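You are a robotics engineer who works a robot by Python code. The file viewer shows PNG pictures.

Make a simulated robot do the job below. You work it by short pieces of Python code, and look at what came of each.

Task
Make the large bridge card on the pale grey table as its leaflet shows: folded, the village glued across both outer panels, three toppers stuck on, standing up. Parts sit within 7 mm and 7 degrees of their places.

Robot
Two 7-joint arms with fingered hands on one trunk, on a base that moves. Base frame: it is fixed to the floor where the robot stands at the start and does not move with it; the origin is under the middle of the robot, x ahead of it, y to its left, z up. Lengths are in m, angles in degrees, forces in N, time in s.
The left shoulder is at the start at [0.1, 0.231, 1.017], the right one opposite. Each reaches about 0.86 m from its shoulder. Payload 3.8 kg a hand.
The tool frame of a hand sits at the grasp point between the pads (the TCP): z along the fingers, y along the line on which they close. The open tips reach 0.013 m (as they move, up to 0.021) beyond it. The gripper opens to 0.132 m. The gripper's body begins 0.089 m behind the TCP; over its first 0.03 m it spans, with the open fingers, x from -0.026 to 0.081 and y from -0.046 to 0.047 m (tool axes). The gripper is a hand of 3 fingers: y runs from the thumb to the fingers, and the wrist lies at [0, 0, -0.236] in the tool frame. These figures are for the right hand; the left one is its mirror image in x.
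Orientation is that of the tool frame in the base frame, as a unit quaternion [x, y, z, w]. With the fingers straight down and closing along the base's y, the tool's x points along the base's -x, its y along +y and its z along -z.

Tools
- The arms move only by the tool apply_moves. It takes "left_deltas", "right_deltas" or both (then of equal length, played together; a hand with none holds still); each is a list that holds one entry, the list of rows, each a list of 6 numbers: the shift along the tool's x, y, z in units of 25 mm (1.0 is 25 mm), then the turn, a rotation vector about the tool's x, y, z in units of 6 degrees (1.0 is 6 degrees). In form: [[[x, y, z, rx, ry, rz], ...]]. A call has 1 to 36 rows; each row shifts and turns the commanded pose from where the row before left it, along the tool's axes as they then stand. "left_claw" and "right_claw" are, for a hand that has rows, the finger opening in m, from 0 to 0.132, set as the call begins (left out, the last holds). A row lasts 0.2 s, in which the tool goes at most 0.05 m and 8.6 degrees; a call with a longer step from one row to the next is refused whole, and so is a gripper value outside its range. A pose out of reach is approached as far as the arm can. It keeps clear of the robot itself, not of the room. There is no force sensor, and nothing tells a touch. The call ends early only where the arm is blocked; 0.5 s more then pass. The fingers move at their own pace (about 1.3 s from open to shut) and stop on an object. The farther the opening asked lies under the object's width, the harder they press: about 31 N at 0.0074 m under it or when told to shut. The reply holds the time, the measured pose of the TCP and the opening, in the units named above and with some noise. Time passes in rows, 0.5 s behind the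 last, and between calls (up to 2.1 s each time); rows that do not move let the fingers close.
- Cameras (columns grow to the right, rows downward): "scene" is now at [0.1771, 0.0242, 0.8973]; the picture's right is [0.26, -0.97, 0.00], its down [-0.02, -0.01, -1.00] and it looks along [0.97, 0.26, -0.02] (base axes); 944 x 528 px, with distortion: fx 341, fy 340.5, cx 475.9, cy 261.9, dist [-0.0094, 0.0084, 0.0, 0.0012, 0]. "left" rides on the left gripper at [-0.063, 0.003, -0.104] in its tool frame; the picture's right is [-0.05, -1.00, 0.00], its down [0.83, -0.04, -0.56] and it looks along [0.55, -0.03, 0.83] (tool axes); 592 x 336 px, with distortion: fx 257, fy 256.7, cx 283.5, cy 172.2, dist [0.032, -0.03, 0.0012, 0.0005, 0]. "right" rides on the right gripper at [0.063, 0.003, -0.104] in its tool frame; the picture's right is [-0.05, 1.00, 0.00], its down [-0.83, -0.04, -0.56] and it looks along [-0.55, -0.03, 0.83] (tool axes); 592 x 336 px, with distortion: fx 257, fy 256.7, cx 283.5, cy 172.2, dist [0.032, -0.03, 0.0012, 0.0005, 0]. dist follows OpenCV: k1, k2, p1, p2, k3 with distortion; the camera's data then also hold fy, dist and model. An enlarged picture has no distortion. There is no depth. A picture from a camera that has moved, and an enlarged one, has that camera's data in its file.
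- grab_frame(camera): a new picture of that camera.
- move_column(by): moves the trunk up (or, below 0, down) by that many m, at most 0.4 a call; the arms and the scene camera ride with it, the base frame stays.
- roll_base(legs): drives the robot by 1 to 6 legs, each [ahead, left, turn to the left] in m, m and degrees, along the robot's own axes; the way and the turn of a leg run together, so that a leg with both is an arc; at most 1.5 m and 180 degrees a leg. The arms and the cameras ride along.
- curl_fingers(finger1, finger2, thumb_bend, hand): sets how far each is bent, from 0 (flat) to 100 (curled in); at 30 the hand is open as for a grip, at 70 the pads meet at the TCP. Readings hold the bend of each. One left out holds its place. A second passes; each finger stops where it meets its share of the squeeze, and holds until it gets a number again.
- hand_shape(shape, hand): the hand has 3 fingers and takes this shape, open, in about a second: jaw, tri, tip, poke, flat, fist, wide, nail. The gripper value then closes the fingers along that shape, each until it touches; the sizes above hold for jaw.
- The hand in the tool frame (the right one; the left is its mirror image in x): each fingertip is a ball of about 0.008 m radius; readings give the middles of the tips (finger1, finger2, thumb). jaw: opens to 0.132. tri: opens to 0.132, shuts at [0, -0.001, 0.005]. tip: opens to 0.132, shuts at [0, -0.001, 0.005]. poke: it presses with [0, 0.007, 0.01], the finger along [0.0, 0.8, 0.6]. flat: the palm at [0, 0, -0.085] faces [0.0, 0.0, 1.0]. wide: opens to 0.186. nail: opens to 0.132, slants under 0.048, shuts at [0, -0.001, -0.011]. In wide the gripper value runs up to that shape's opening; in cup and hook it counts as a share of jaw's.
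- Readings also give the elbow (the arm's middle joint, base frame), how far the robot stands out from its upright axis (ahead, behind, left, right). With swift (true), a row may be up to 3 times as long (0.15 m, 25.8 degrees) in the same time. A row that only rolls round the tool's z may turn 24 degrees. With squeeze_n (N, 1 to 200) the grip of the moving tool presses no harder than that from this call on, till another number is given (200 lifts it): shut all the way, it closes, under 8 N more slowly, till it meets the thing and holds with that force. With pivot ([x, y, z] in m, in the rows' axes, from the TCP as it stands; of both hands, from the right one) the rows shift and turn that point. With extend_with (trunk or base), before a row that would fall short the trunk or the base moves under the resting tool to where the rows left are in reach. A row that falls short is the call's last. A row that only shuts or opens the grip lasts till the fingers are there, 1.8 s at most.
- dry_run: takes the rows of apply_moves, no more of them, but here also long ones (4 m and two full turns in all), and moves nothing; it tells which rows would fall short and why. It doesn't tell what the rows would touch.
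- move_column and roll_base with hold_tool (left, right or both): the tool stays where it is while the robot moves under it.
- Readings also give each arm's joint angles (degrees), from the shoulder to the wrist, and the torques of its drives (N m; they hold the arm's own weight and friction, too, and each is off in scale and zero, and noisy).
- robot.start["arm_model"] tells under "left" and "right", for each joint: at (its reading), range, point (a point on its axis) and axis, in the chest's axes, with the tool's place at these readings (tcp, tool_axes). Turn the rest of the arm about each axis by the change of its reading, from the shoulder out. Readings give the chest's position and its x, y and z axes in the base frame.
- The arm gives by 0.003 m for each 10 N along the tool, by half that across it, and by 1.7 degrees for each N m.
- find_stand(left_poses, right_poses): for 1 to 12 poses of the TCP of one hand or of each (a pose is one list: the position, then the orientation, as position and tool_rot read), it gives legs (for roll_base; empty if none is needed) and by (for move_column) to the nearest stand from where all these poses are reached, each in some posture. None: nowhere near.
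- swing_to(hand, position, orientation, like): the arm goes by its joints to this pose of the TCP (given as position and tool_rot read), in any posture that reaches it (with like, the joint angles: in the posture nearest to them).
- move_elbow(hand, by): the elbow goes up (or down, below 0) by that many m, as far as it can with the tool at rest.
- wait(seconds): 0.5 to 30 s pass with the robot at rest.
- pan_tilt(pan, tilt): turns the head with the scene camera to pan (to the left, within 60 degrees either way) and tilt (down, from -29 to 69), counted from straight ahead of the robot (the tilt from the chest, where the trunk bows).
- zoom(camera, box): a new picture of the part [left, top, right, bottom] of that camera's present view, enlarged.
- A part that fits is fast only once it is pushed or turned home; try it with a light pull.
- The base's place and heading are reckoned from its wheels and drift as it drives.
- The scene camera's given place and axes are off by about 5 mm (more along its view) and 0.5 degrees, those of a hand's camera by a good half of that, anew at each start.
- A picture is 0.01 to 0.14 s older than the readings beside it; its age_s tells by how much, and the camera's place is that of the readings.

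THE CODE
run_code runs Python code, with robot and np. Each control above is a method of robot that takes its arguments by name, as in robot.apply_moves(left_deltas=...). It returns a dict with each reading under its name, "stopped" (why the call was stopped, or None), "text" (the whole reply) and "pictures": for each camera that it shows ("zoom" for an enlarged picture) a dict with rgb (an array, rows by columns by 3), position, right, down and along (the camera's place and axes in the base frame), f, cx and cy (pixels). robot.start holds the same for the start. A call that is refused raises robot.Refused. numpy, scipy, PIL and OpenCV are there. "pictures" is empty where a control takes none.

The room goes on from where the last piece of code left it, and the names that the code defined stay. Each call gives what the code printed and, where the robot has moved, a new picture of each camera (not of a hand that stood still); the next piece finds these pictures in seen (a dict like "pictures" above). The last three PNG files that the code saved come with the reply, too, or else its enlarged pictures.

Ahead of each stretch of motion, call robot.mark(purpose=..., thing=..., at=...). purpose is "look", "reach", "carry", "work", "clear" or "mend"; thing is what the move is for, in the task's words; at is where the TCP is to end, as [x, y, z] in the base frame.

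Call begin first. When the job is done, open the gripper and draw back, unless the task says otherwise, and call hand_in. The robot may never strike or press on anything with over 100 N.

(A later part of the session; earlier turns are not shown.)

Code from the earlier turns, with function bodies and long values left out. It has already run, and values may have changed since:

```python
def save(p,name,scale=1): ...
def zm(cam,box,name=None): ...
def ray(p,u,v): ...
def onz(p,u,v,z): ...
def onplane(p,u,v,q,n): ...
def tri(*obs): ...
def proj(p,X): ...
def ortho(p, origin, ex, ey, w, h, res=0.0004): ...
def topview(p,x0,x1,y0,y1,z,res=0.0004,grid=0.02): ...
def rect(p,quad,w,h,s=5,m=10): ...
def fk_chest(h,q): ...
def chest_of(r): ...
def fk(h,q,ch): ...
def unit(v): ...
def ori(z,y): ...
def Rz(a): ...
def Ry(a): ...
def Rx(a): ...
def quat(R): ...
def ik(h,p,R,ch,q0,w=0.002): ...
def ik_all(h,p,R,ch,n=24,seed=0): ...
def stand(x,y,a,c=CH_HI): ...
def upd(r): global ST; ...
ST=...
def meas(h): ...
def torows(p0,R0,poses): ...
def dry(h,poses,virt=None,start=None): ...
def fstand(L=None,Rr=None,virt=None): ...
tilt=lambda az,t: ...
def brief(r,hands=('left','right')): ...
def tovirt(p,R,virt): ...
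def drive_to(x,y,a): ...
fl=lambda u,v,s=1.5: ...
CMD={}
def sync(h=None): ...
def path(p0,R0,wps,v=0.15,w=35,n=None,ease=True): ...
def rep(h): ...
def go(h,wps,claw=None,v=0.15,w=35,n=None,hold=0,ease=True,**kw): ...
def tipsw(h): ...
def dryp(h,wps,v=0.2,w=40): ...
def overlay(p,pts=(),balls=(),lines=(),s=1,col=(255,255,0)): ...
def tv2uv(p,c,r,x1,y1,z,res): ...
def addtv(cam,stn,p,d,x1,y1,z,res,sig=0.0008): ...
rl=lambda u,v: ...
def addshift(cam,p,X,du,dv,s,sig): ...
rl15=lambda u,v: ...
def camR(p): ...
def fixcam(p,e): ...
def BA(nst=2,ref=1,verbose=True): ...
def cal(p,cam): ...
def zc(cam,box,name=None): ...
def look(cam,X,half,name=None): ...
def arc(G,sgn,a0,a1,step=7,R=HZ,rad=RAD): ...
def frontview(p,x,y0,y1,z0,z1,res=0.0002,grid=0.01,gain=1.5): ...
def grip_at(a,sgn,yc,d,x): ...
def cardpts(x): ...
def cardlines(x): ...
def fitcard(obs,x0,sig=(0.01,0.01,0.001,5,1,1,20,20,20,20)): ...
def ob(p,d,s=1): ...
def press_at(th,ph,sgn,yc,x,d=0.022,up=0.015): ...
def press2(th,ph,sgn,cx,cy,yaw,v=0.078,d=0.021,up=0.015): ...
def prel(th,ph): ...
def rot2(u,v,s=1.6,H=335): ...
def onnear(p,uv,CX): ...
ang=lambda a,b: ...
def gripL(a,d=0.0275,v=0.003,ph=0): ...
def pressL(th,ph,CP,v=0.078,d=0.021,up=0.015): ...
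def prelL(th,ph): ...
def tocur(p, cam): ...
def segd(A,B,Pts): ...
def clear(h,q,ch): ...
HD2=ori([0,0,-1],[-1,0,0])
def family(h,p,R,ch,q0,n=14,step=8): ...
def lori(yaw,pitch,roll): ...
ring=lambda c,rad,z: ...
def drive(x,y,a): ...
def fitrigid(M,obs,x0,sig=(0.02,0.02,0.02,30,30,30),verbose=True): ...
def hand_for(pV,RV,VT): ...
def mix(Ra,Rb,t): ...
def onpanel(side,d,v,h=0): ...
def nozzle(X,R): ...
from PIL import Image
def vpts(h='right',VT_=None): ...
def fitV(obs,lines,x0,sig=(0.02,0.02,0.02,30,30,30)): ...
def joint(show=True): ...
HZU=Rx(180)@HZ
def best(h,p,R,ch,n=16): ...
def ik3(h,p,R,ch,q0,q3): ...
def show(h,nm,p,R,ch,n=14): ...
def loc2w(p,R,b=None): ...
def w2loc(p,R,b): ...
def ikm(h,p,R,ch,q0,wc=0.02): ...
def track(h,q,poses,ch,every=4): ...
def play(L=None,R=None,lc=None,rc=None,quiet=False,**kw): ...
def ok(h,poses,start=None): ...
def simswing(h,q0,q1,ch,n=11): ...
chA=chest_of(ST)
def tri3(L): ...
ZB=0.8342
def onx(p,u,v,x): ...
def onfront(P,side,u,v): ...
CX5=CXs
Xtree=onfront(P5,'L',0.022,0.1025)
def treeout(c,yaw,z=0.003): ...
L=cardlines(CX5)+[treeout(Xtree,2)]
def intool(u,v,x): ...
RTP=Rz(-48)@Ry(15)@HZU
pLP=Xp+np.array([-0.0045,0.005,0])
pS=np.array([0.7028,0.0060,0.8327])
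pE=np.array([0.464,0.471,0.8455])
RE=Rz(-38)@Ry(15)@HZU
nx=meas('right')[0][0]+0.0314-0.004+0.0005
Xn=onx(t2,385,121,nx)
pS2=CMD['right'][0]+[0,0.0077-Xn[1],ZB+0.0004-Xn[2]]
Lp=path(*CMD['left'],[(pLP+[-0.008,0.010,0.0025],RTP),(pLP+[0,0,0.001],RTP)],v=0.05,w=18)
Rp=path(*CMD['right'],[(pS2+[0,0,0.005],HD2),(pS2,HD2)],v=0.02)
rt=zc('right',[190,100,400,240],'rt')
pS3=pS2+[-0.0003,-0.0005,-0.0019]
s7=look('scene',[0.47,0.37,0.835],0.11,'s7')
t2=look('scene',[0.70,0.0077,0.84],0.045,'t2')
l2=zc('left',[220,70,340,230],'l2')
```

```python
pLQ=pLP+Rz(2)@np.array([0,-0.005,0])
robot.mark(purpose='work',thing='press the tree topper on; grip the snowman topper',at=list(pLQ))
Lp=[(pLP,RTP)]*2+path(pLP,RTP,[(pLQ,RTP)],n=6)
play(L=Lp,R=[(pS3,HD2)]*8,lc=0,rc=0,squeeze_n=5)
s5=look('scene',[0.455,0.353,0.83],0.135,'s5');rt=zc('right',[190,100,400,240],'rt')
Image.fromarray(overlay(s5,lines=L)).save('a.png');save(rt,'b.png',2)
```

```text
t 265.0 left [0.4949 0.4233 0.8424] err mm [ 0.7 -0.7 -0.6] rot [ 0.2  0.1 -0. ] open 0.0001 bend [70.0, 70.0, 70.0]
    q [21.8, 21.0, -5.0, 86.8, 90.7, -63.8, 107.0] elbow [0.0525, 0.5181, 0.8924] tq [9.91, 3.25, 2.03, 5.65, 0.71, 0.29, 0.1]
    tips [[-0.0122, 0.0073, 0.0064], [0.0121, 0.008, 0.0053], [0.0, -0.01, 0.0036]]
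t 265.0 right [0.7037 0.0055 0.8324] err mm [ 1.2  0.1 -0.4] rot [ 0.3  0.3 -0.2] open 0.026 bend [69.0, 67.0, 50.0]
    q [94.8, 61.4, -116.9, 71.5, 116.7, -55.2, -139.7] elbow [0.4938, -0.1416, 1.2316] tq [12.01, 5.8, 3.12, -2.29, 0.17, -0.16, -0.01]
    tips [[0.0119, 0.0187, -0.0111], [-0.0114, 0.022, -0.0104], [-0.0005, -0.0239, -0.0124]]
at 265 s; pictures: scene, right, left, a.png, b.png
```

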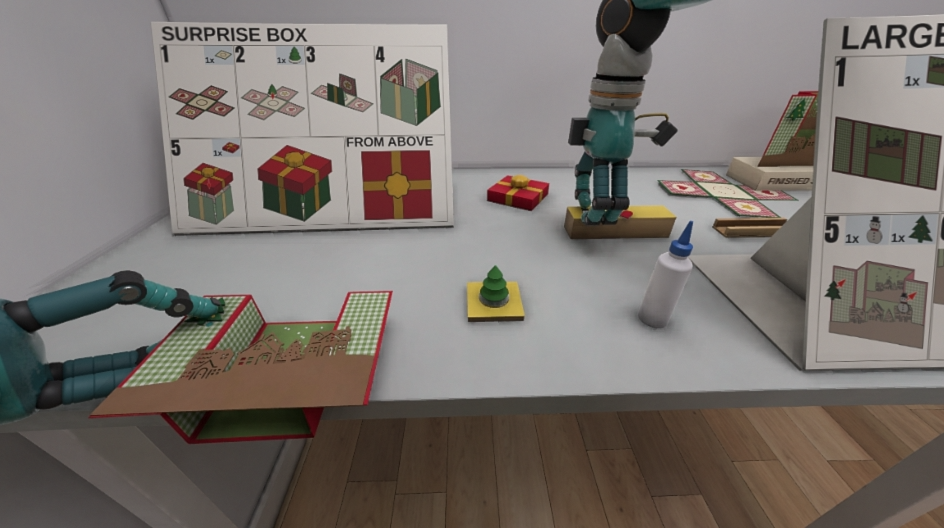

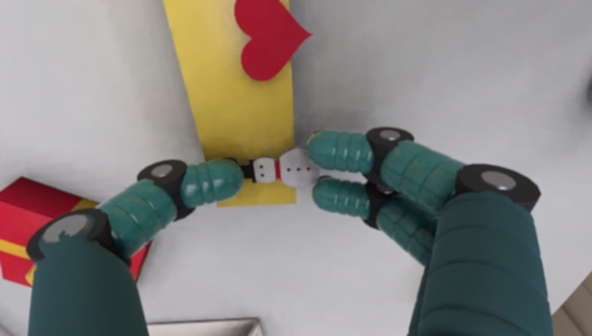

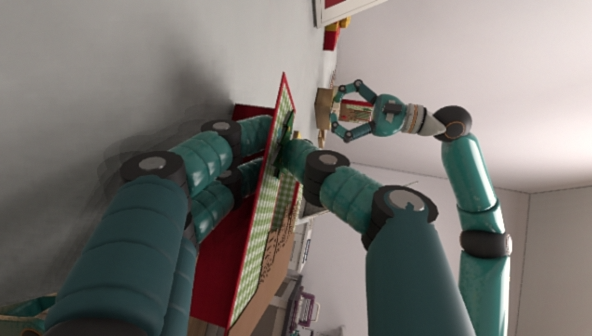

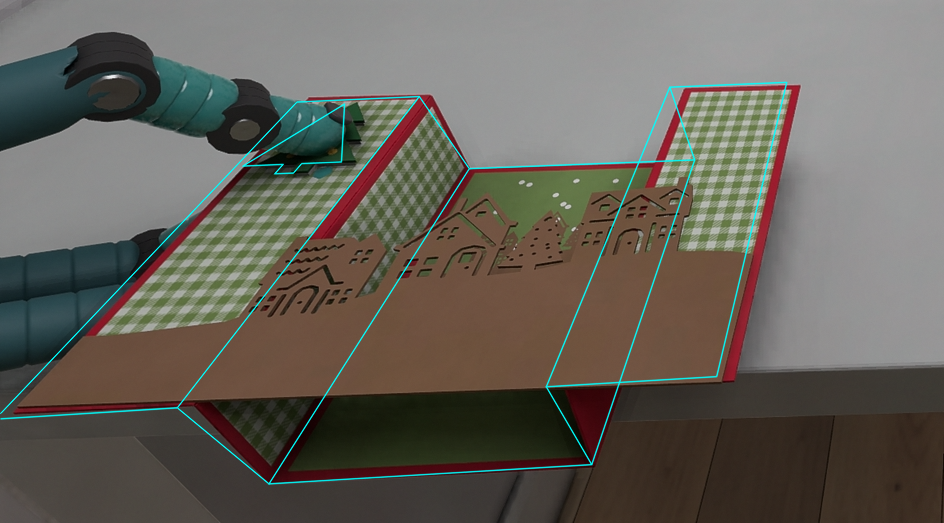

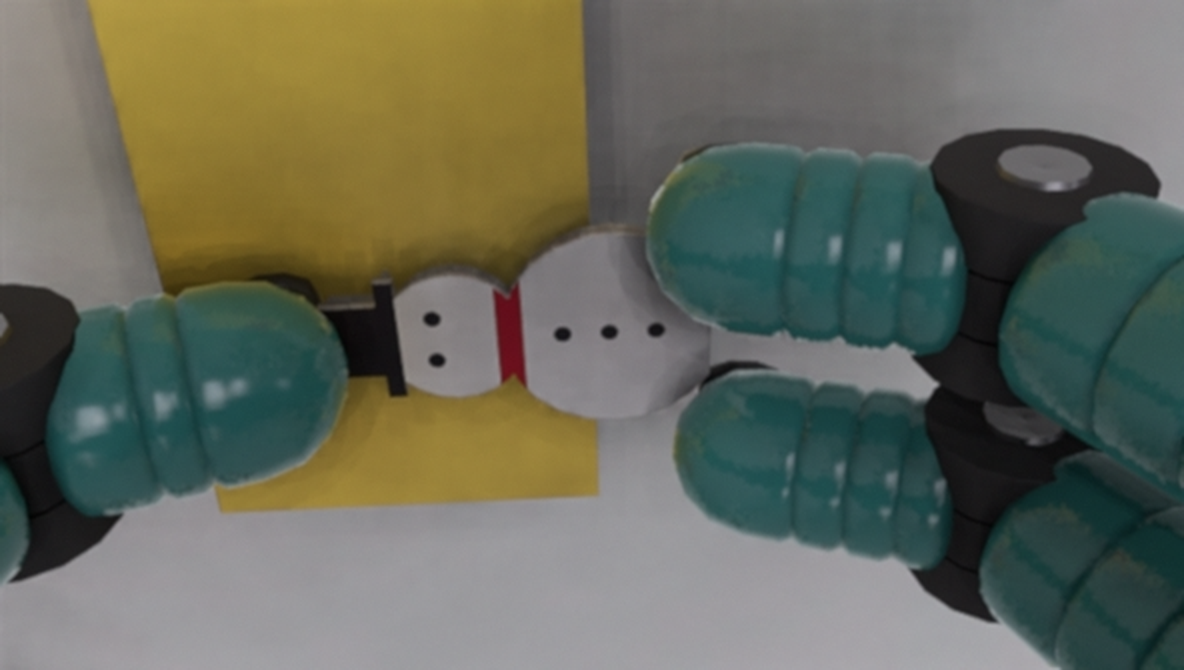

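```python
oS=ob(s5,{'f0':(309,98),'f1':(430,95),'f2':(468,169),'n2':(268,482),'n3':(591,465),'f4':(683,87),'f5':(801,85),'n5':(735,381),'n0':(14,411),'n1':(193,403)})
CX6=fitcard(oS,CX5,sig=(0.01,0.01,0.002,5,2,2,20,20,20,20));P6=cardpts(CX6)
piv=meas('left')[0]+meas('left')[1]@np.array([0,0,0.004])
def moved(X,a,sh): return piv+Rz(a)@(np.array(X)-piv)+sh
sh=np.array([0.012,0,0]);ang=-12
Xs=moved(onfront(P6,'R',0.022,0.099),ang,sh);Xh=moved(onfront(P6,'L',0.1238,0.019),ang,sh);print('snow',Xs,'heart',Xh)
cy=CX6[3]+ang
RSP=Rz(66)@Ry(15)@HZU;pSP=Xs-np.array([0.0027,0.006,0]);pSP[2]=0.842
print('cam',pSP+RSP@np.array([0.063,0,-0.104]))
RH=Rz(cy)@HD2
def standpose(t,yaw=0):
    return Rz(cy+yaw)@Ry(-t)@Rz(-cy)@RSP
wp=[(np.array([0.7035,0.006,0.86]),HD2),(np.array([0.64,0.13,0.895]),HD2),(Xs+[0,0,0.02],RH),(np.array([0.64,0.13,0.895]),HD2),(np.array([0.70,-0.045,0.84]),HD2),(np.array([0.64,0.13,0.895]),HD2),(np.array([Xh[0],Xh[1],0.86]),RH),
    (np.array([0.45,0.27,0.89]),Rz(30)@Ry(55)@HZU),(pSP+[-0.02,-0.035,0.005],RSP),(pSP,RSP),(pSP+[0.005,0.01,0.05],standpose(40)),(np.array([0.49,0.30,0.91]),standpose(90,-10))]
seq=path(*CMD['right'],wp,v=0.25,w=40)
q=track('right',np.array(ST['right_joint angles']),seq,chA,3)
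print(dry('right',wp,start=CMD['right']))
```

```text
card [ 0.4023  0.3488  0.8023  1.8799  0.3508  0.5904 87.2108 87.315  85.5997 86.6879] res mm [0.2 0.4 0.5 0.  0.3 0.2 0.4 0.4 0.6 0.3]
snow [0.4869 0.2836 0.8385] heart [0.4146 0.3339 0.84  ]
cam [0.5009 0.1602 0.8689]
   [0.703 0.006 0.848] [  97.   63. -117.   73.  116.  -56. -139.] el [ 0.49 -0.14  1.24] e 0.000
   [0.673 0.071 0.889] [ 104.   60. -118.   81.  115.  -58. -127.] el [ 0.49 -0.12  1.27] e 0.000
   [0.601 0.176 0.89 ] [ 110.   49. -118.   90.  113.  -55. -106.] el [ 0.5  -0.05  1.29] e 0.000
   [0.507 0.267 0.865] [ 113.   34. -118.   94.  110.  -50.  -81.] el [0.49 0.03 1.28] e 0.000
   [0.505 0.269 0.864] [ 113.   34. -118.   94.  110.  -50.  -80.] el [0.49 0.03 1.28] e 0.000
   [0.601 0.18  0.889] [ 109.   49. -118.   89.  113.  -55. -105.] el [ 0.5  -0.05  1.28] e 0.000
   [0.663 0.076 0.885] [ 105.   60. -118.   84.  114.  -57. -125.] el [ 0.49 -0.12  1.27] e 0.000
   [ 0.698 -0.037  0.844] [  96.   68. -118.   76.  115.  -55. -142.] el [ 0.48 -0.17  1.24] e 0.000
   [0.686 0.005 0.861] [ 100.   66. -119.   80.  114.  -56. -135.] el [ 0.49 -0.15  1.25] e 0.000
   [0.641 0.128 0.895] [ 107.   55. -117.   85.  114.  -58. -118.] el [ 0.5  -0.09  1.28] e 0.000
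   [0.557 0.223 0.885] [ 112.   43. -118.   93.  112.  -53.  -95.] el [ 0.49 -0.02  1.29] e 0.000
   [0.453 0.307 0.867] [ 115.   27. -116.   96.  110.  -49.  -72.] el [0.47 0.07 1.29] e 0.000
   [0.415 0.333 0.86 ] [ 118.   20. -117.   97.  108.  -47.  -62.] el [0.45 0.11 1.29] e 0.000
   [0.425 0.315 0.87 ] [ 125.   19. -122.  108.   89.  -42.  -52.] el [0.43 0.12 1.33] e 0.000
   [0.441 0.287 0.885] [ 128.   22. -126.  121.   62.  -46.  -40.] el [0.43 0.1  1.35] e 0.000
   [0.451 0.267 0.89 ] [ 124.   26. -128.  131.   36.  -59.  -34.] el [0.45 0.08 1.33] e 0.000
   [0.455 0.255 0.879] [ 108.   35. -131.  137.    4.  -74.  -39.] el [0.5  0.02 1.25] e 0.000
   [0.458 0.246 0.861] [  89.   46. -130.  133.  -29.  -72.  -51.] el [ 0.51 -0.07  1.17] e 0.000
   [0.473 0.257 0.844] [  80.   49. -127.  120.  -54.  -63.  -47.] el [ 0.5  -0.11  1.13] e 0.000
   [0.487 0.283 0.854] [  81.   44. -127.  117.  -50.  -69.  -59.] el [ 0.5  -0.08  1.13] e 0.000
   [0.489 0.286 0.883] [  82.   43. -127.  119.  -51.  -77.  -76.] el [ 0.5  -0.07  1.13] e 0.000
   [0.489 0.29  0.897] [  81.   40. -127.  117.  -52.  -84.  -93.] el [ 0.5  -0.06  1.12] e 0.000
   [0.49  0.294 0.905] [  80.   36. -127.  115.  -53.  -91. -110.] el [ 0.5  -0.04  1.11] e 0.000
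   [0.49  0.298 0.91 ] [  78.   33. -127.  110.  -57.  -95. -125.] el [ 0.49 -0.03  1.09] e 0.000
   [0.49 0.3  0.91] [  77.   33. -127.  108.  -59.  -96. -131.] el [ 0.49 -0.03  1.08] e 0.000
every row is in reach
right fingertips at the last pose, as now bent (base frame): [[0.499, 0.278, 0.919], [0.504, 0.283, 0.896], [0.465, 0.305, 0.91]]
at 265 s; pictures: scene
```

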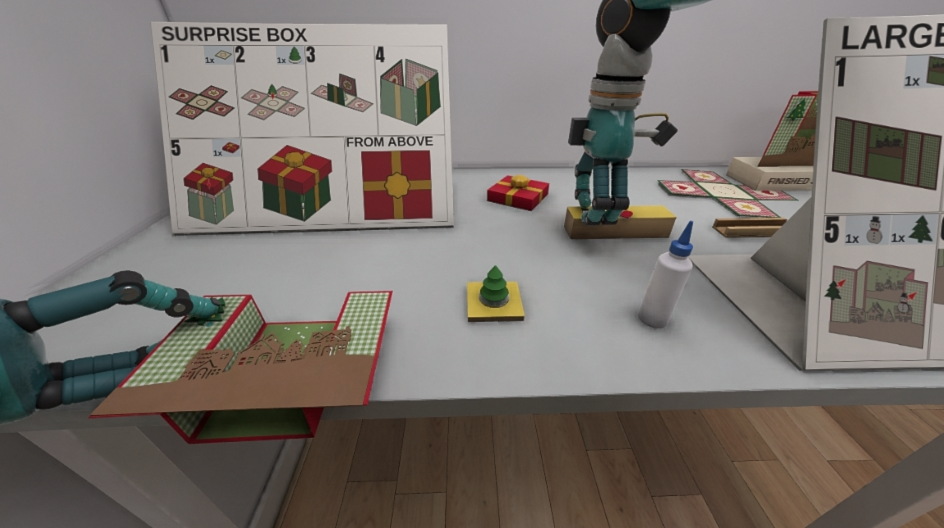

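```python
pc,Rc=CMD['left']
Lp=[(piv+Rz(ang*t)@(pc-piv)+sh*t,Rz(ang*t)@Rc) for t in (0.04,0.14,0.28,0.43,0.58,0.73,0.87,0.97,1)]
Rp=[(pS3+[0,0,h],HD2) for h in (0.003,0.009,0.017,0.025,0.032,0.037)]
ok('left',Lp)
robot.mark(purpose='carry',thing='snowman topper; card turned for the right hand',at=[0.49,0.284,0.84])
play(L=Lp,R=Rp,lc=0,rc=0,squeeze_n=5)
pc,Rc=CMD['left']
robot.mark(purpose='clear',thing='tree topper',at=list(pc))
play(L=[(pc+[0,0,0.001],Rc)],lc=0.02,quiet=True)
s5=look('scene',[0.455,0.353,0.83],0.135,'s5');rt=zc('right',[190,100,400,240],'rt');l2=zc('left',[220,70,340,230],'l2')
save(s5,'a.png');save(rt,'b.png',2);save(l2,'c.png',2)
```

```text
t 267.1 left [0.5073 0.4236 0.8432] err mm [ 0.3 -1.   0.2] rot [ 0.3 -0.1 -0. ] open 0.0001 bend [70.0, 70.0, 70.0]
    q [32.4, 22.0, -6.2, 70.5, 97.6, -75.7, 96.6] elbow [0.108, 0.5343, 0.92] tq [12.63, 4.86, 2.31, 5.16, 0.8, 0.05, 0.05]
    tips [[-0.0122, 0.0073, 0.0064], [0.0121, 0.008, 0.0053], [0.0, -0.01, 0.0036]]
t 267.1 right [0.7041 0.0067 0.8694] err mm [ 1.6  1.3 -0.4] rot [ 0.3  0.3 -0.2] open 0.0258 bend [69.0, 67.0, 50.0]
    q [99.1, 63.7, -117.7, 74.0, 117.3, -58.1, -139.2] elbow [0.4924, -0.1444, 1.2529] tq [12.94, 4.77, 3.54, -2.63, 0.15, 0.0, 0.0]
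    tips [[0.0119, 0.0187, -0.0111], [-0.0114, 0.022, -0.0104], [-0.0005, -0.0239, -0.0124]]
at 268 s; pictures: scene, right, left, a.png, b.png, c.png
```

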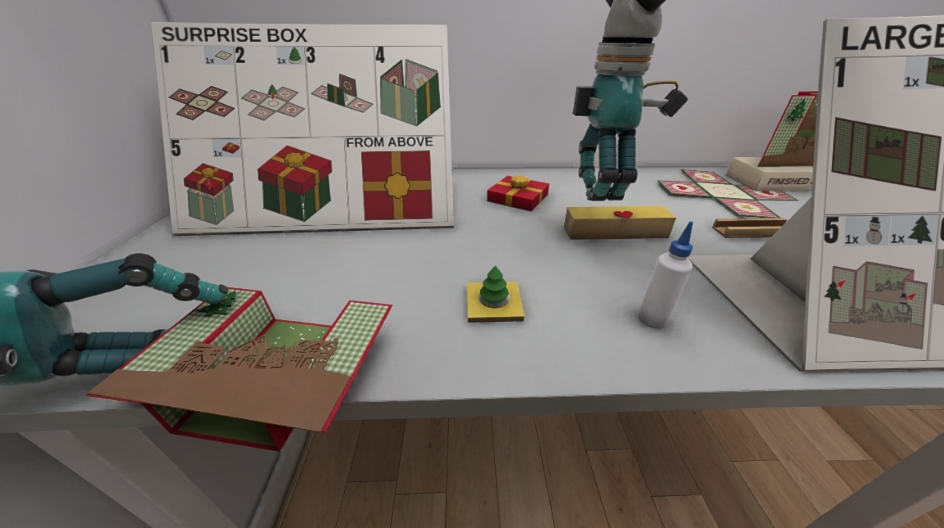

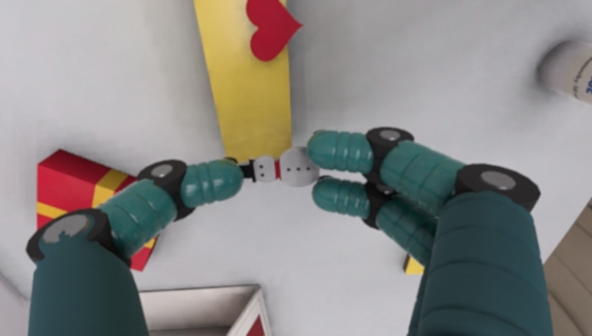

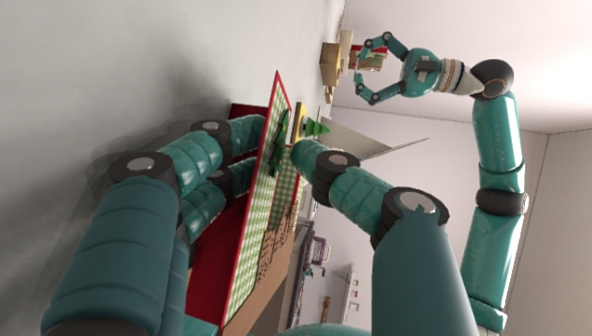

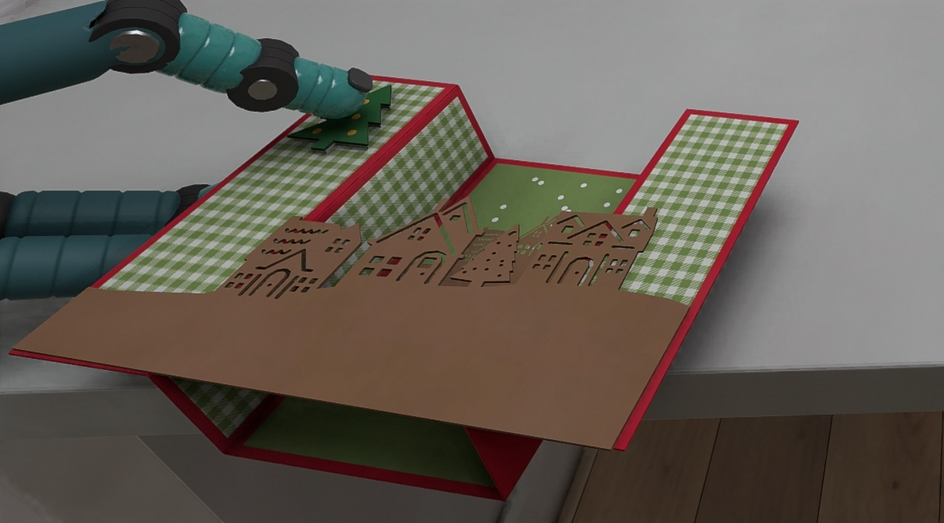

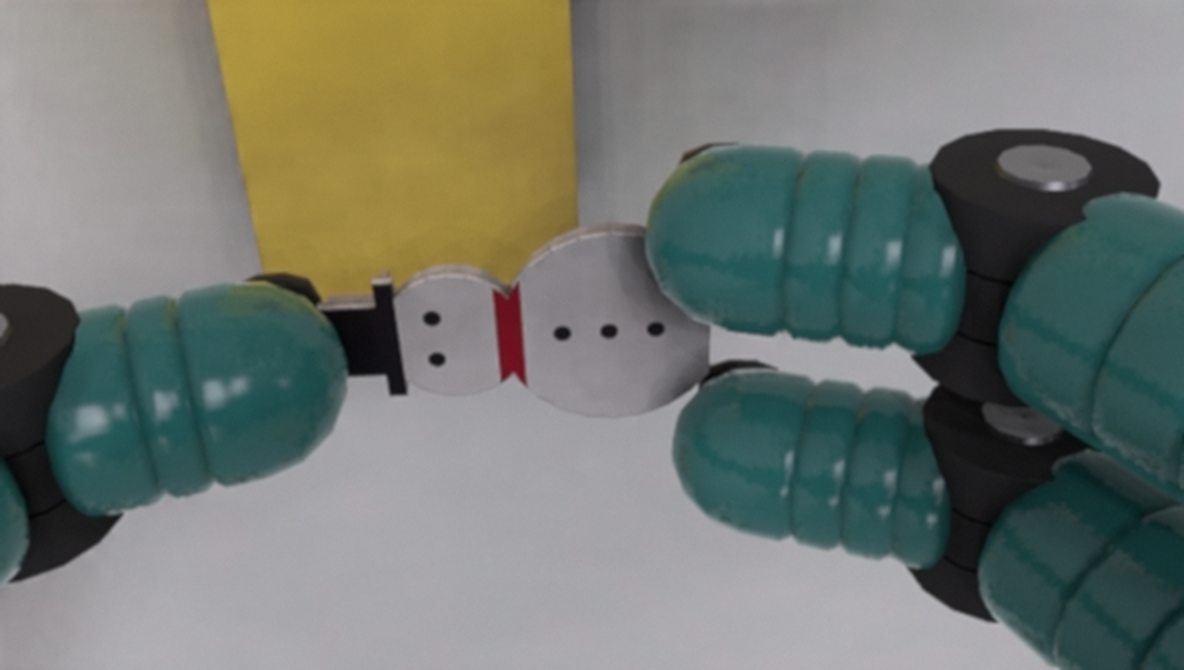

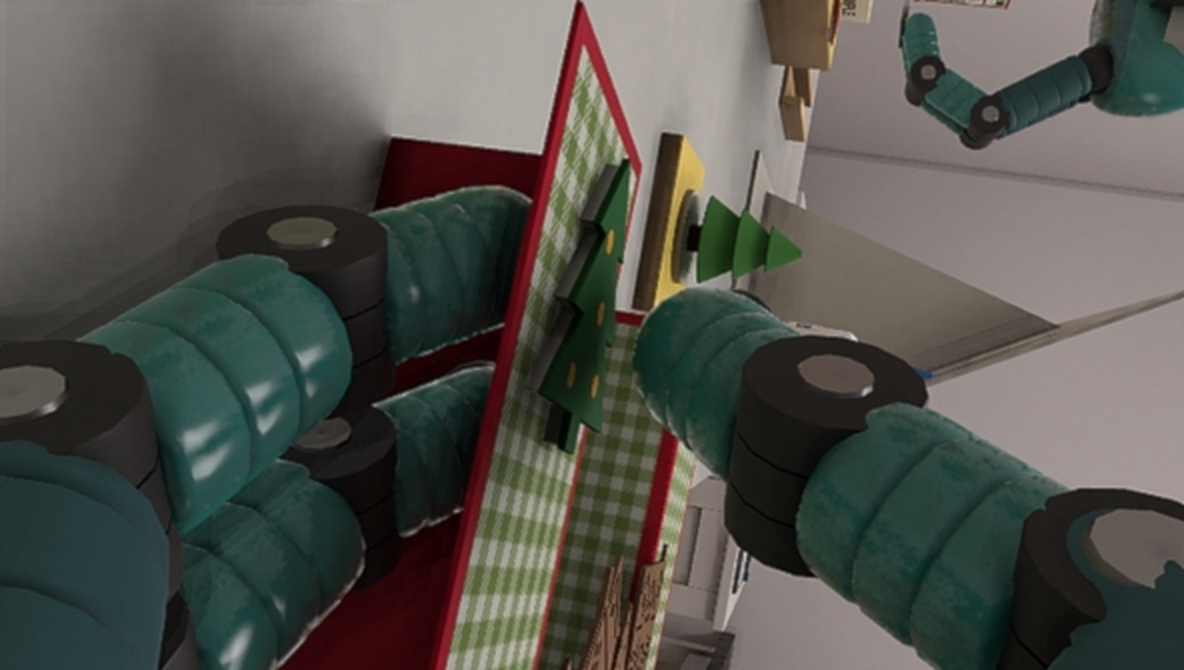

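```python
oS=ob(s5,{'f1':(458,85),'f2':(494,158),'n2':(224,453),'n3':(505,501),'f4':(686,109),'f5':(799,121),'n5':(625,450),'n0':(9,353)})
x0=CX6.copy();x0[:2]=moved(CX6[:3],ang,sh)[:2];x0[3]+=ang;x0[2]=0.8023;x0[4:6]=0.3
CX7=fitcard(oS,x0,sig=(0.01,0.01,0.001,5,1,1,20,20,20,20));P7=cardpts(CX7);cy=CX7[3]
print({k:P7[k].round(4) for k in ('n0','n5','f0','f5','n2','n3')})
Xs=onfront(P7,'R',0.022,0.102);RH=Rz(cy)@HD2;print('snowman centre',Xs)
pSS=Xs-Rz(cy)@np.array([-0.0005,0.0022,0.0018])
Rp=path(*CMD['right'],[(np.array([0.655,0.12,0.897]),HD2),(np.array([0.55,0.25,0.895]),RH),(pSS+[0.002,-0.002,0.03],RH),(pSS+[0,0,0.011],RH)],v=0.16,w=30)
Lp=[CMD['left']]+path(*CMD['left'],[(np.array([0.475,0.447,0.846]),Rz(-46)@Ry(15)@HZU),(np.array([0.392,0.456,0.846]),Rz(-37)@Ry(15)@HZU),(np.array([0.372,0.425,0.847]),Rz(-46)@Ry(15)@HZU)],v=0.07,w=20)
print(len(Lp),len(Rp));ok('left',Lp);ok('right',Rp)
q=track('left',np.array(ST['left_joint angles']),Lp,chA,3)
# clearance of the inner lower fingertip from the left wall
for p,R in Lp[::2]:
    f=p+R@np.array([0.012,0.018,0.005]);w=Rz(-cy)@(f-P7['n1']);print((w*1000).round(0),end=' ')
```

```text
card [  0.4022   0.3689   0.8012 -10.0192   0.3534   0.6484  86.1383  87.1231  87.5957  87.0349] res mm [0.3 0.5 0.2 0.4 0.3 0.1 0.3 0.5]
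{'n0': array([0.4183, 0.4585, 0.8395]), 'n5': array([0.3866, 0.2793, 0.8387]), 'f0': array([0.5433, 0.4364, 0.8387]), 'f5': array([0.5117, 0.2572, 0.8379]), 'n2': array([0.4099, 0.4127, 0.8017]), 'n3': array([0.3945, 0.3251, 0.8007])}
snowman centre [0.4909 0.2832 0.8381]
16 14
   [0.507 0.425 0.844] [ 32.  22.  -6.  71.  98. -76.  97.] el [0.11 0.54 0.92] e 0.000
   [0.491 0.439 0.845] [ 25.  23.  -4.  81.  95. -70. 103.] el [0.07 0.53 0.9 ] e 0.000
   [0.46  0.45  0.846] [ 15.  23.  -1.  94.  91. -63. 109.] el [0.01 0.52 0.89] e 0.000
   [0.418 0.455 0.846] [  6.  24.   1. 103.  90. -61. 111.] el [-0.04  0.51  0.88] e 0.000
   [0.386 0.453 0.846] [  1.  24.   2. 108.  91. -61. 111.] el [-0.07  0.5   0.88] e 0.000
   [0.372 0.425 0.847] [  1.  25.   0. 108.  93. -65. 109.] el [-0.07  0.5   0.88] e 0.000
[ 84.  19. -14.] [ 75.  25. -14.] [ 58.  32. -13.] [ 36.  33. -12.] [  8.  32. -12.] [-18.  29. -12.] [-37.  22. -12.] [-45.  -1. -12.]
at 268 s; pictures: scene
```

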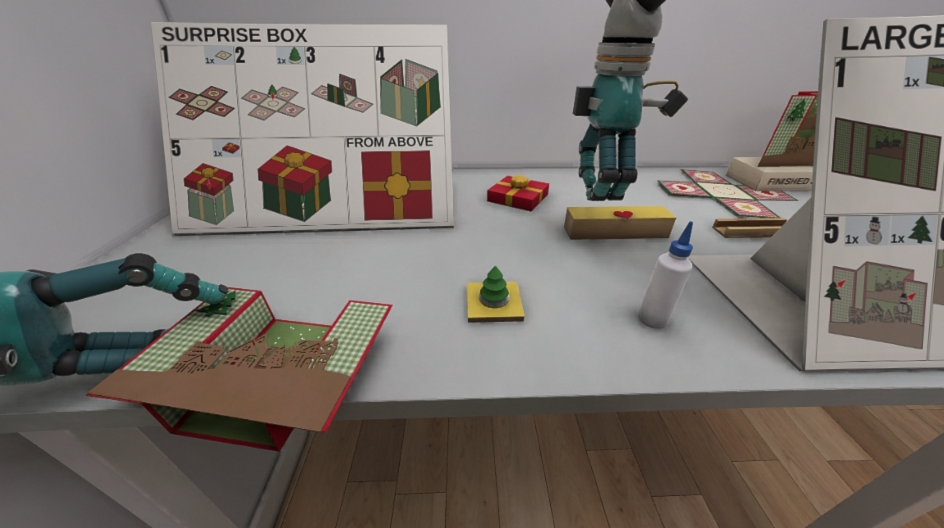

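```python
x0=CX7.copy();x0[2]=0.8022;x0[4:6]=[0.15,0.2]
CX7=fitcard(oS,x0,sig=(0.01,0.01,0.0002,5,0.2,0.2,20,20,20,20));P7=cardpts(CX7);cy=CX7[3]
Xs=onfront(P7,'R',0.022,0.102);Xs[2]=0.8398;RH=Rz(cy)@HD2;print('snowman centre',Xs)
pSS=Xs-Rz(cy)@np.array([-0.0005,0.0022,0.0018])
Rp=path(*CMD['right'],[(np.array([0.655,0.12,0.897]),HD2),(np.array([0.55,0.25,0.895]),RH),(pSS+[0.002,-0.002,0.03],RH),(pSS+[0,0,0.010],RH)],v=0.16,w=30)
robot.mark(purpose='carry',thing='snowman topper',at=list(pSS))
play(L=Lp,R=Rp,lc=0.02,rc=0,squeeze_n=5)
def snowout(c,yaw,z=0.003):
    pts=[(0.0185,0.004),(0.0185,-0.004),(0.0,-0.005),(-0.009,-0.0105),(-0.0185,-0.004),(-0.0185,0.004),(-0.009,0.0105),(0,0.005),(0.0185,0.004)]
    return [np.array(c)+Rz(yaw)@np.array([a,b,z]) for a,b in pts]
L=cardlines(CX7)+[snowout(Xs+[0,0,0.01],cy)]
s7=look('scene',Xs+[0,0,0.005],0.055,'s7');rt=zc('right',[170,90,410,250],'rt');l2=look('left',Xs+[0,0,0.005],0.06,'l2')
Image.fromarray(overlay(s7,lines=L)).save('a.png');Image.fromarray(overlay(rt,lines=L,s=2)).save('b.png');Image.fromarray(overlay(l2,lines=L,s=2)).save('c.png')
```

```text
card [  0.4017   0.3684   0.802  -10.0369   0.414    0.3562  86.3658  87.2675  87.6594  87.9219] res mm [0.4 0.6 0.4 0.4 0.3 0.  0.2 0.7]
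snowman centre [0.4904 0.283  0.8398]
t 271.6 left [0.3725 0.4251 0.8472] err mm [0.5 0.1 0.2] rot [ 0.4  0.1 -0. ] open 0.0195 bend [64.0, 64.0, 64.0]
    q [1.1, 25.6, -0.6, 108.3, 93.3, -63.9, 108.9] elbow [-0.0718, 0.5104, 0.8859] tq [5.5, 4.85, 2.16, 5.55, 0.71, 0.22, 0.04]
    tips [[-0.0116, 0.018, 0.0052], [0.0121, 0.0188, 0.0059], [-0.0006, -0.0186, 0.0038]]
t 271.6 right [0.4908 0.2812 0.8498] err mm [0.3 0.5 1.8] rot [0.2 0.5 0.1] open 0.0258 bend [68.0, 66.0, 49.0]
    q [113.1, 29.7, -120.5, 92.8, 112.5, -46.7, -77.2] elbow [0.4759, 0.0554, 1.2829] tq [13.03, 6.86, 3.36, -2.07, 0.12, 0.02, -0.05]
    tips [[0.0117, 0.0188, -0.0096], [-0.0114, 0.022, -0.0104], [-0.0005, -0.0239, -0.0124]]
at 272 s; pictures: scene, right, left, a.png, b.png, c.png
```

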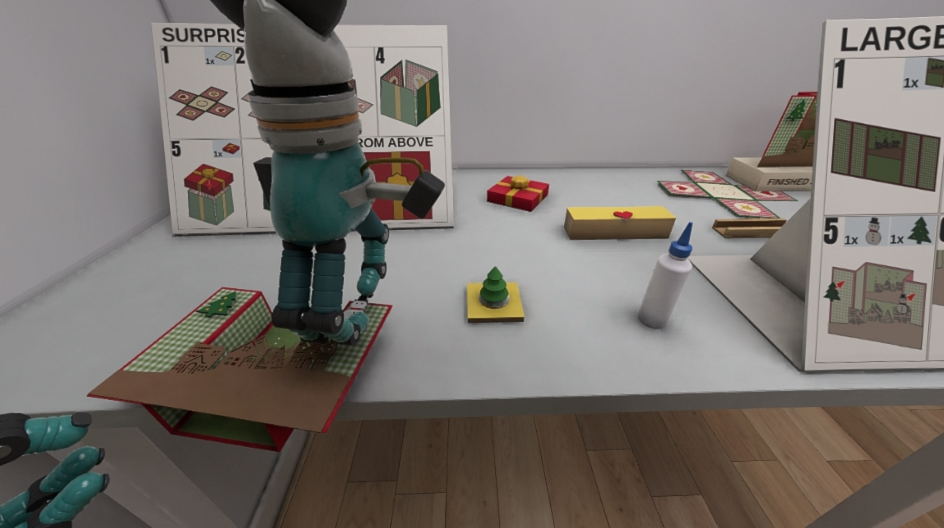

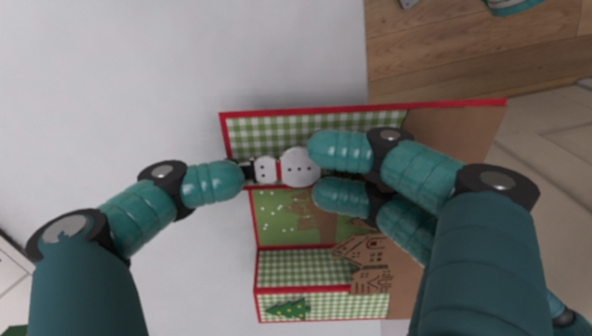

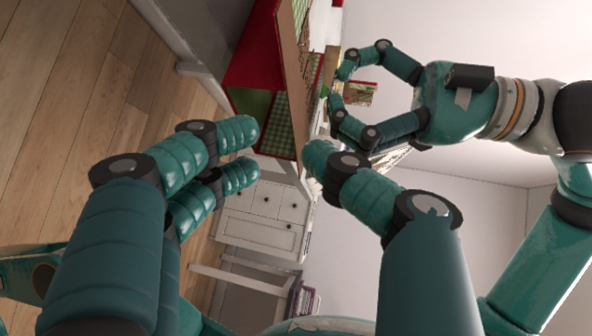

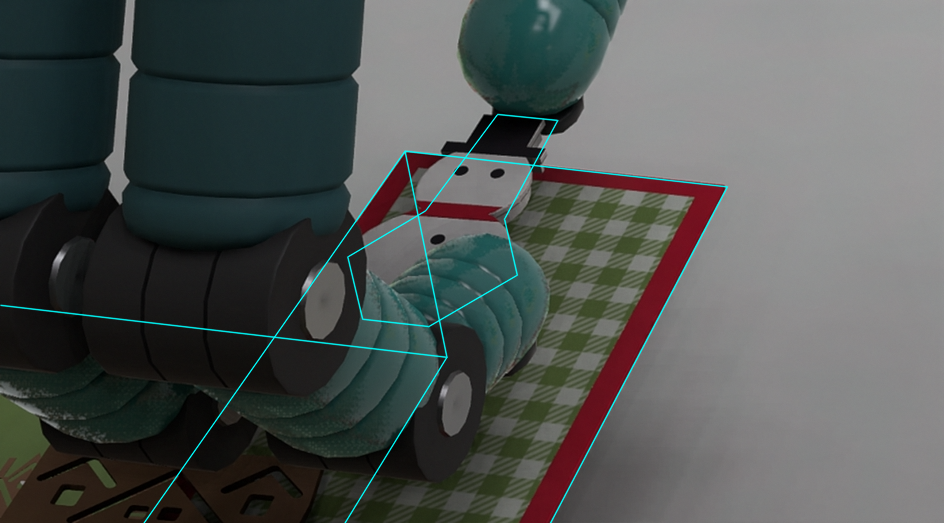

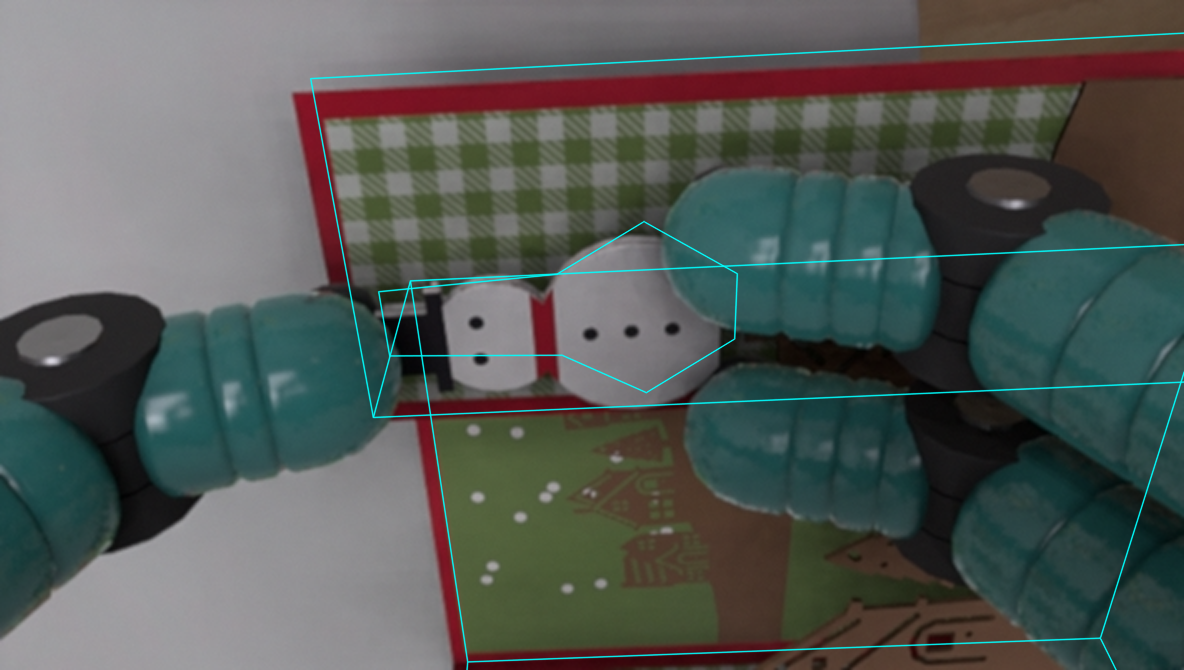

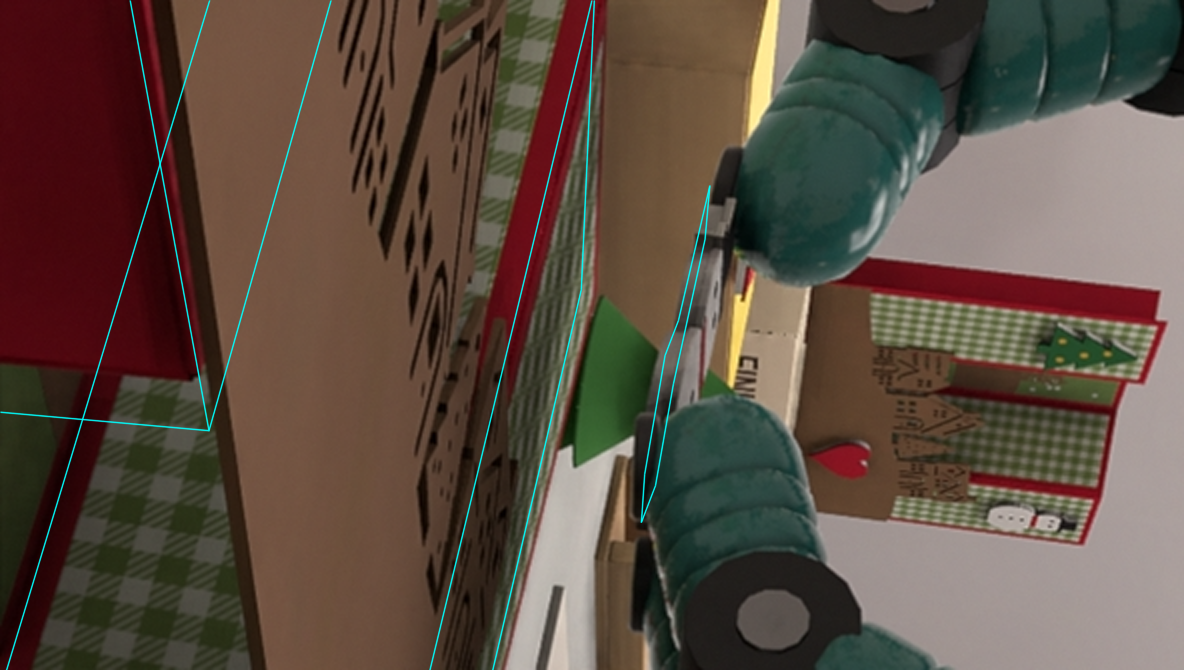

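```python
pS4=CMD['right'][0]+[0,-0.0007,-0.0108]
robot.mark(purpose='carry',thing='snowman topper',at=list(pS4))
go('right',[(pS4+[0,0,0.004],RH),(pS4,RH)],claw=0,v=0.02,squeeze_n=5)
L=cardlines(CX7)+[snowout(Xs,cy)]
s7=look('scene',Xs+[0,0,0.005],0.055,'s7');l2=look('left',Xs+[0,0,0.005],0.06,'l2');rt=zc('right',[170,90,410,250],'rt')
Image.fromarray(overlay(s7,lines=L)).save('a.png');save(l2,'b.png',2);save(rt,'c.png',2)
```

```text
t 272.9 right [0.4917 0.2815 0.839 ] err mm [1.2 1.5 1.8] rot [0.2 0.5 0.1] open 0.0255 bend [69.0, 67.0, 50.0]
    q [111.7, 29.0, -120.8, 91.8, 111.6, -46.1, -77.1] elbow [0.4778, 0.0583, 1.2717] tq [13.24, 5.92, 3.51, -2.09, 0.06, 0.01, -0.03]
    tips [[0.0117, 0.0188, -0.0096], [-0.0114, 0.022, -0.0104], [-0.0007, -0.0235, -0.0107]]
at 273 s; pictures: scene, right, a.png, b.png, c.png
```

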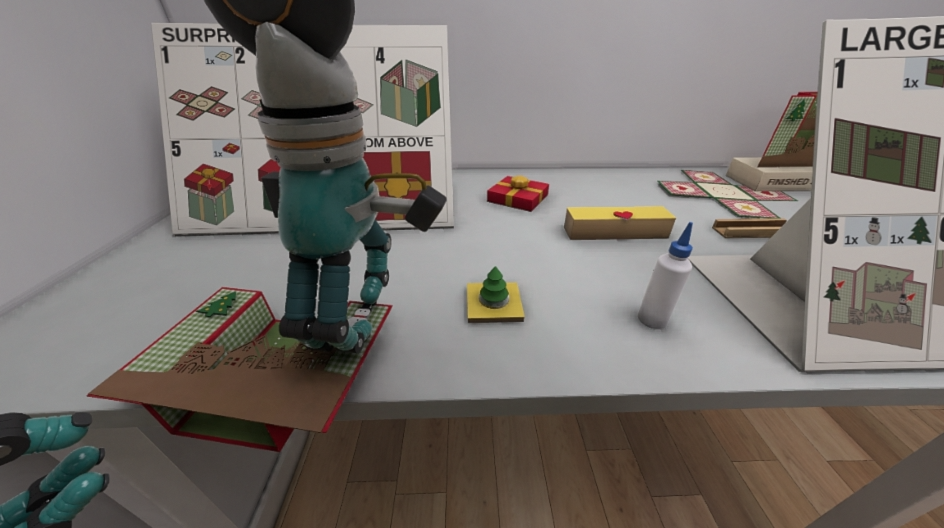

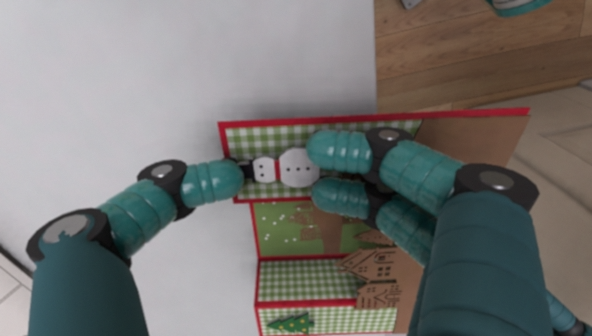

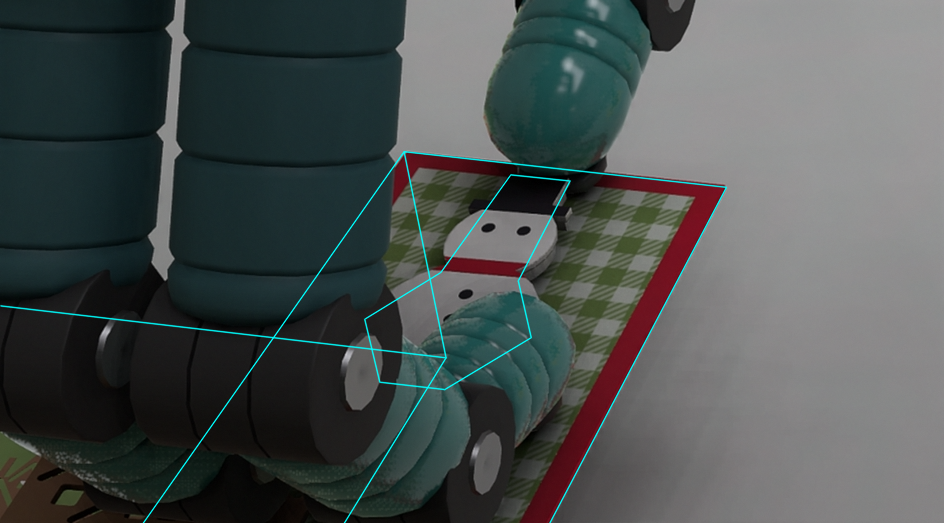

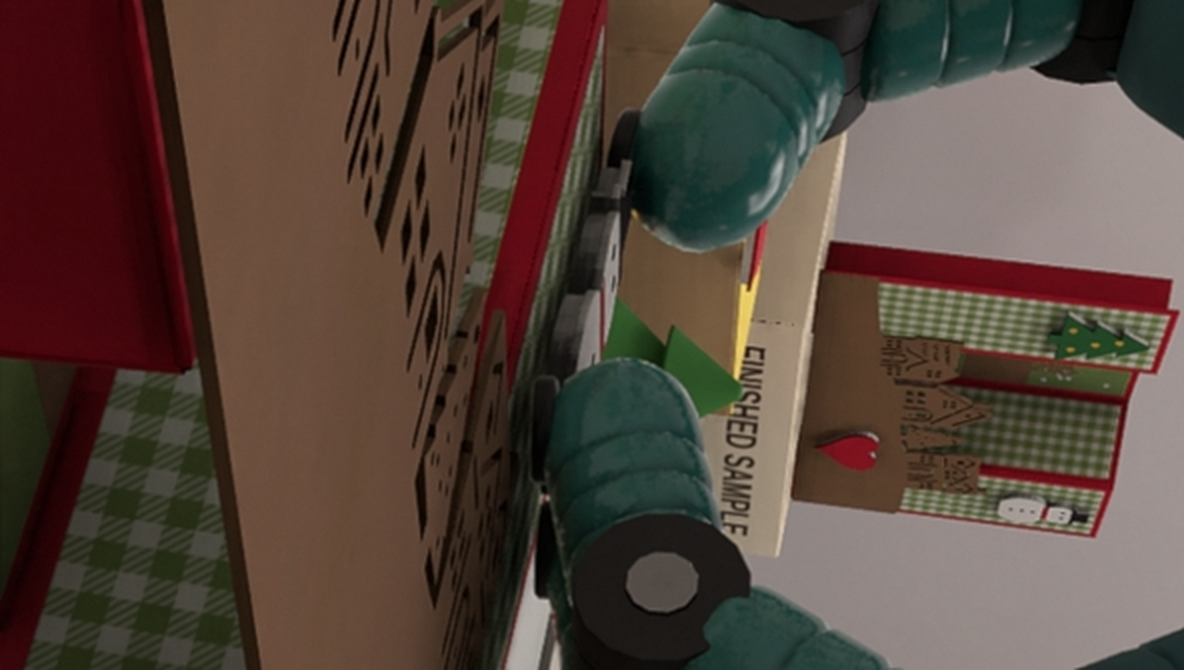

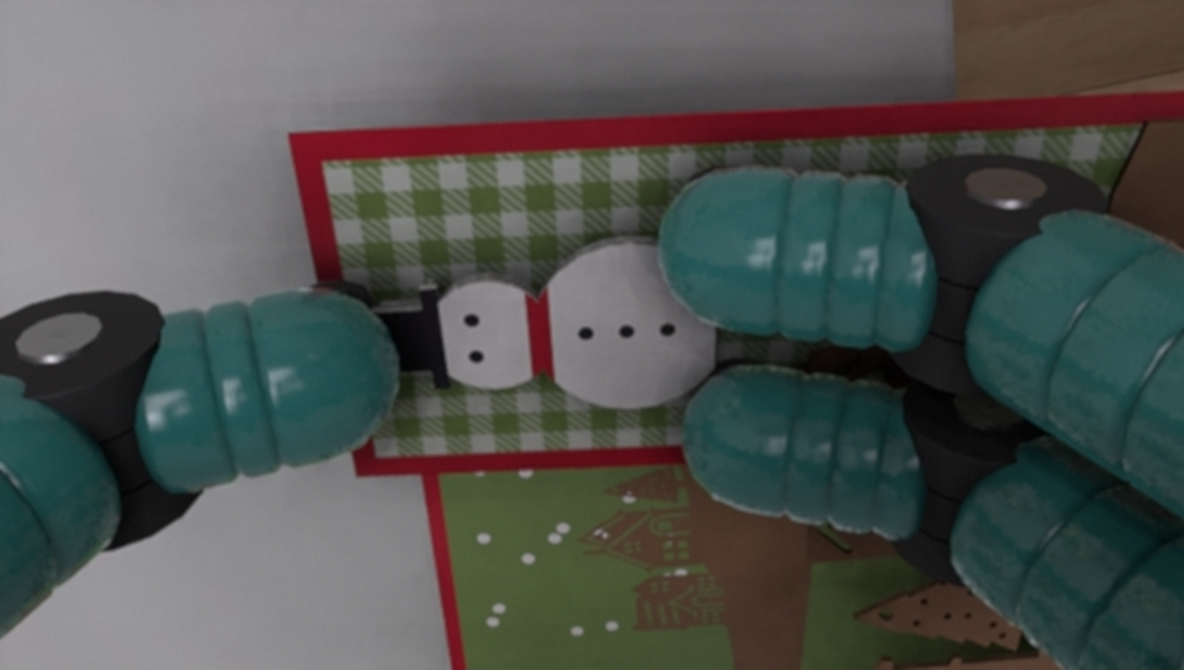

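```python
pS5=pS4+[0,0,-0.0012]
robot.mark(purpose='carry',thing='snowman topper',at=list(pS5))
play(R=[(pS5,RH)]*2,rc=0,squeeze_n=5,quiet=True)
robot.mark(purpose='clear',thing='snowman topper',at=list(pS5+[0,0,0.02]))
play(R=[(pS5,RH)],rc=0.036,quiet=True);rep('right')
pH=np.array([0.7037,-0.0464,0.8332])
up=[(pS5+[0,0,h],RH) for h in (0.001,0.005,0.014)]
Rp=up+path(*up[-1],[(pS5+[0.025,-0.02,0.045],RH),(np.array([0.645,0.12,0.897]),HD2),(pH+[0,0.004,0.042],HD2),(pH+[0,0,0.013],HD2)],v=0.17,w=30)[1:]
ok('right',Rp)
robot.mark(purpose='reach',thing='heart topper',at=list(pH))
play(R=Rp,rc=0.036)
print('leaflet',clear('right',np.array(ST['right_joint angles']),chest_of(ST)))
s5=look('scene',[0.46,0.34,0.83],0.13,'s5');t2=look('scene',[0.70,-0.045,0.843],0.045,'t2');rt=zc('right',[190,90,400,230],'rt')
Image.fromarray(overlay(s5,lines=L)).save('a.png');save(t2,'b.png');save(rt,'c.png',2)
```

```text
t 274.8 right [0.4917 0.2822 0.8379] err mm [1.2 2.2 1.9] rot [0.2 0.5 0.1] open 0.0351 bend [65.0, 63.0, 45.0]
    q [111.6, 29.0, -120.8, 91.8, 111.5, -46.0, -77.1] elbow [0.4804, 0.0593, 1.2709] tq [12.95, 6.1, 3.69, -2.16, 0.18, 0.01, 0.0]
    tips [[0.0119, 0.0241, -0.01], [-0.0117, 0.0277, -0.0117], [-0.0003, -0.028, -0.0117]]
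t 278.6 right [ 0.7046 -0.0448  0.846 ] err mm [ 0.9  1.6 -0.2] rot [0.1 0.2 0. ] open 0.0366 bend [64.0, 63.0, 47.0]
    q [95.9, 67.8, -119.1, 73.5, 117.7, -55.2, -144.8] elbow [0.4871, -0.1697, 1.2412] tq [11.79, 5.51, 3.95, -2.95, 0.06, 0.08, 0.03]
    tips [[0.0119, 0.0263, -0.0109], [-0.0122, 0.0271, -0.0099], [0.0011, -0.028, -0.0117]]
leaflet 0.03020725118086825
at 279 s; pictures: scene, right, a.png, b.png, c.png
```

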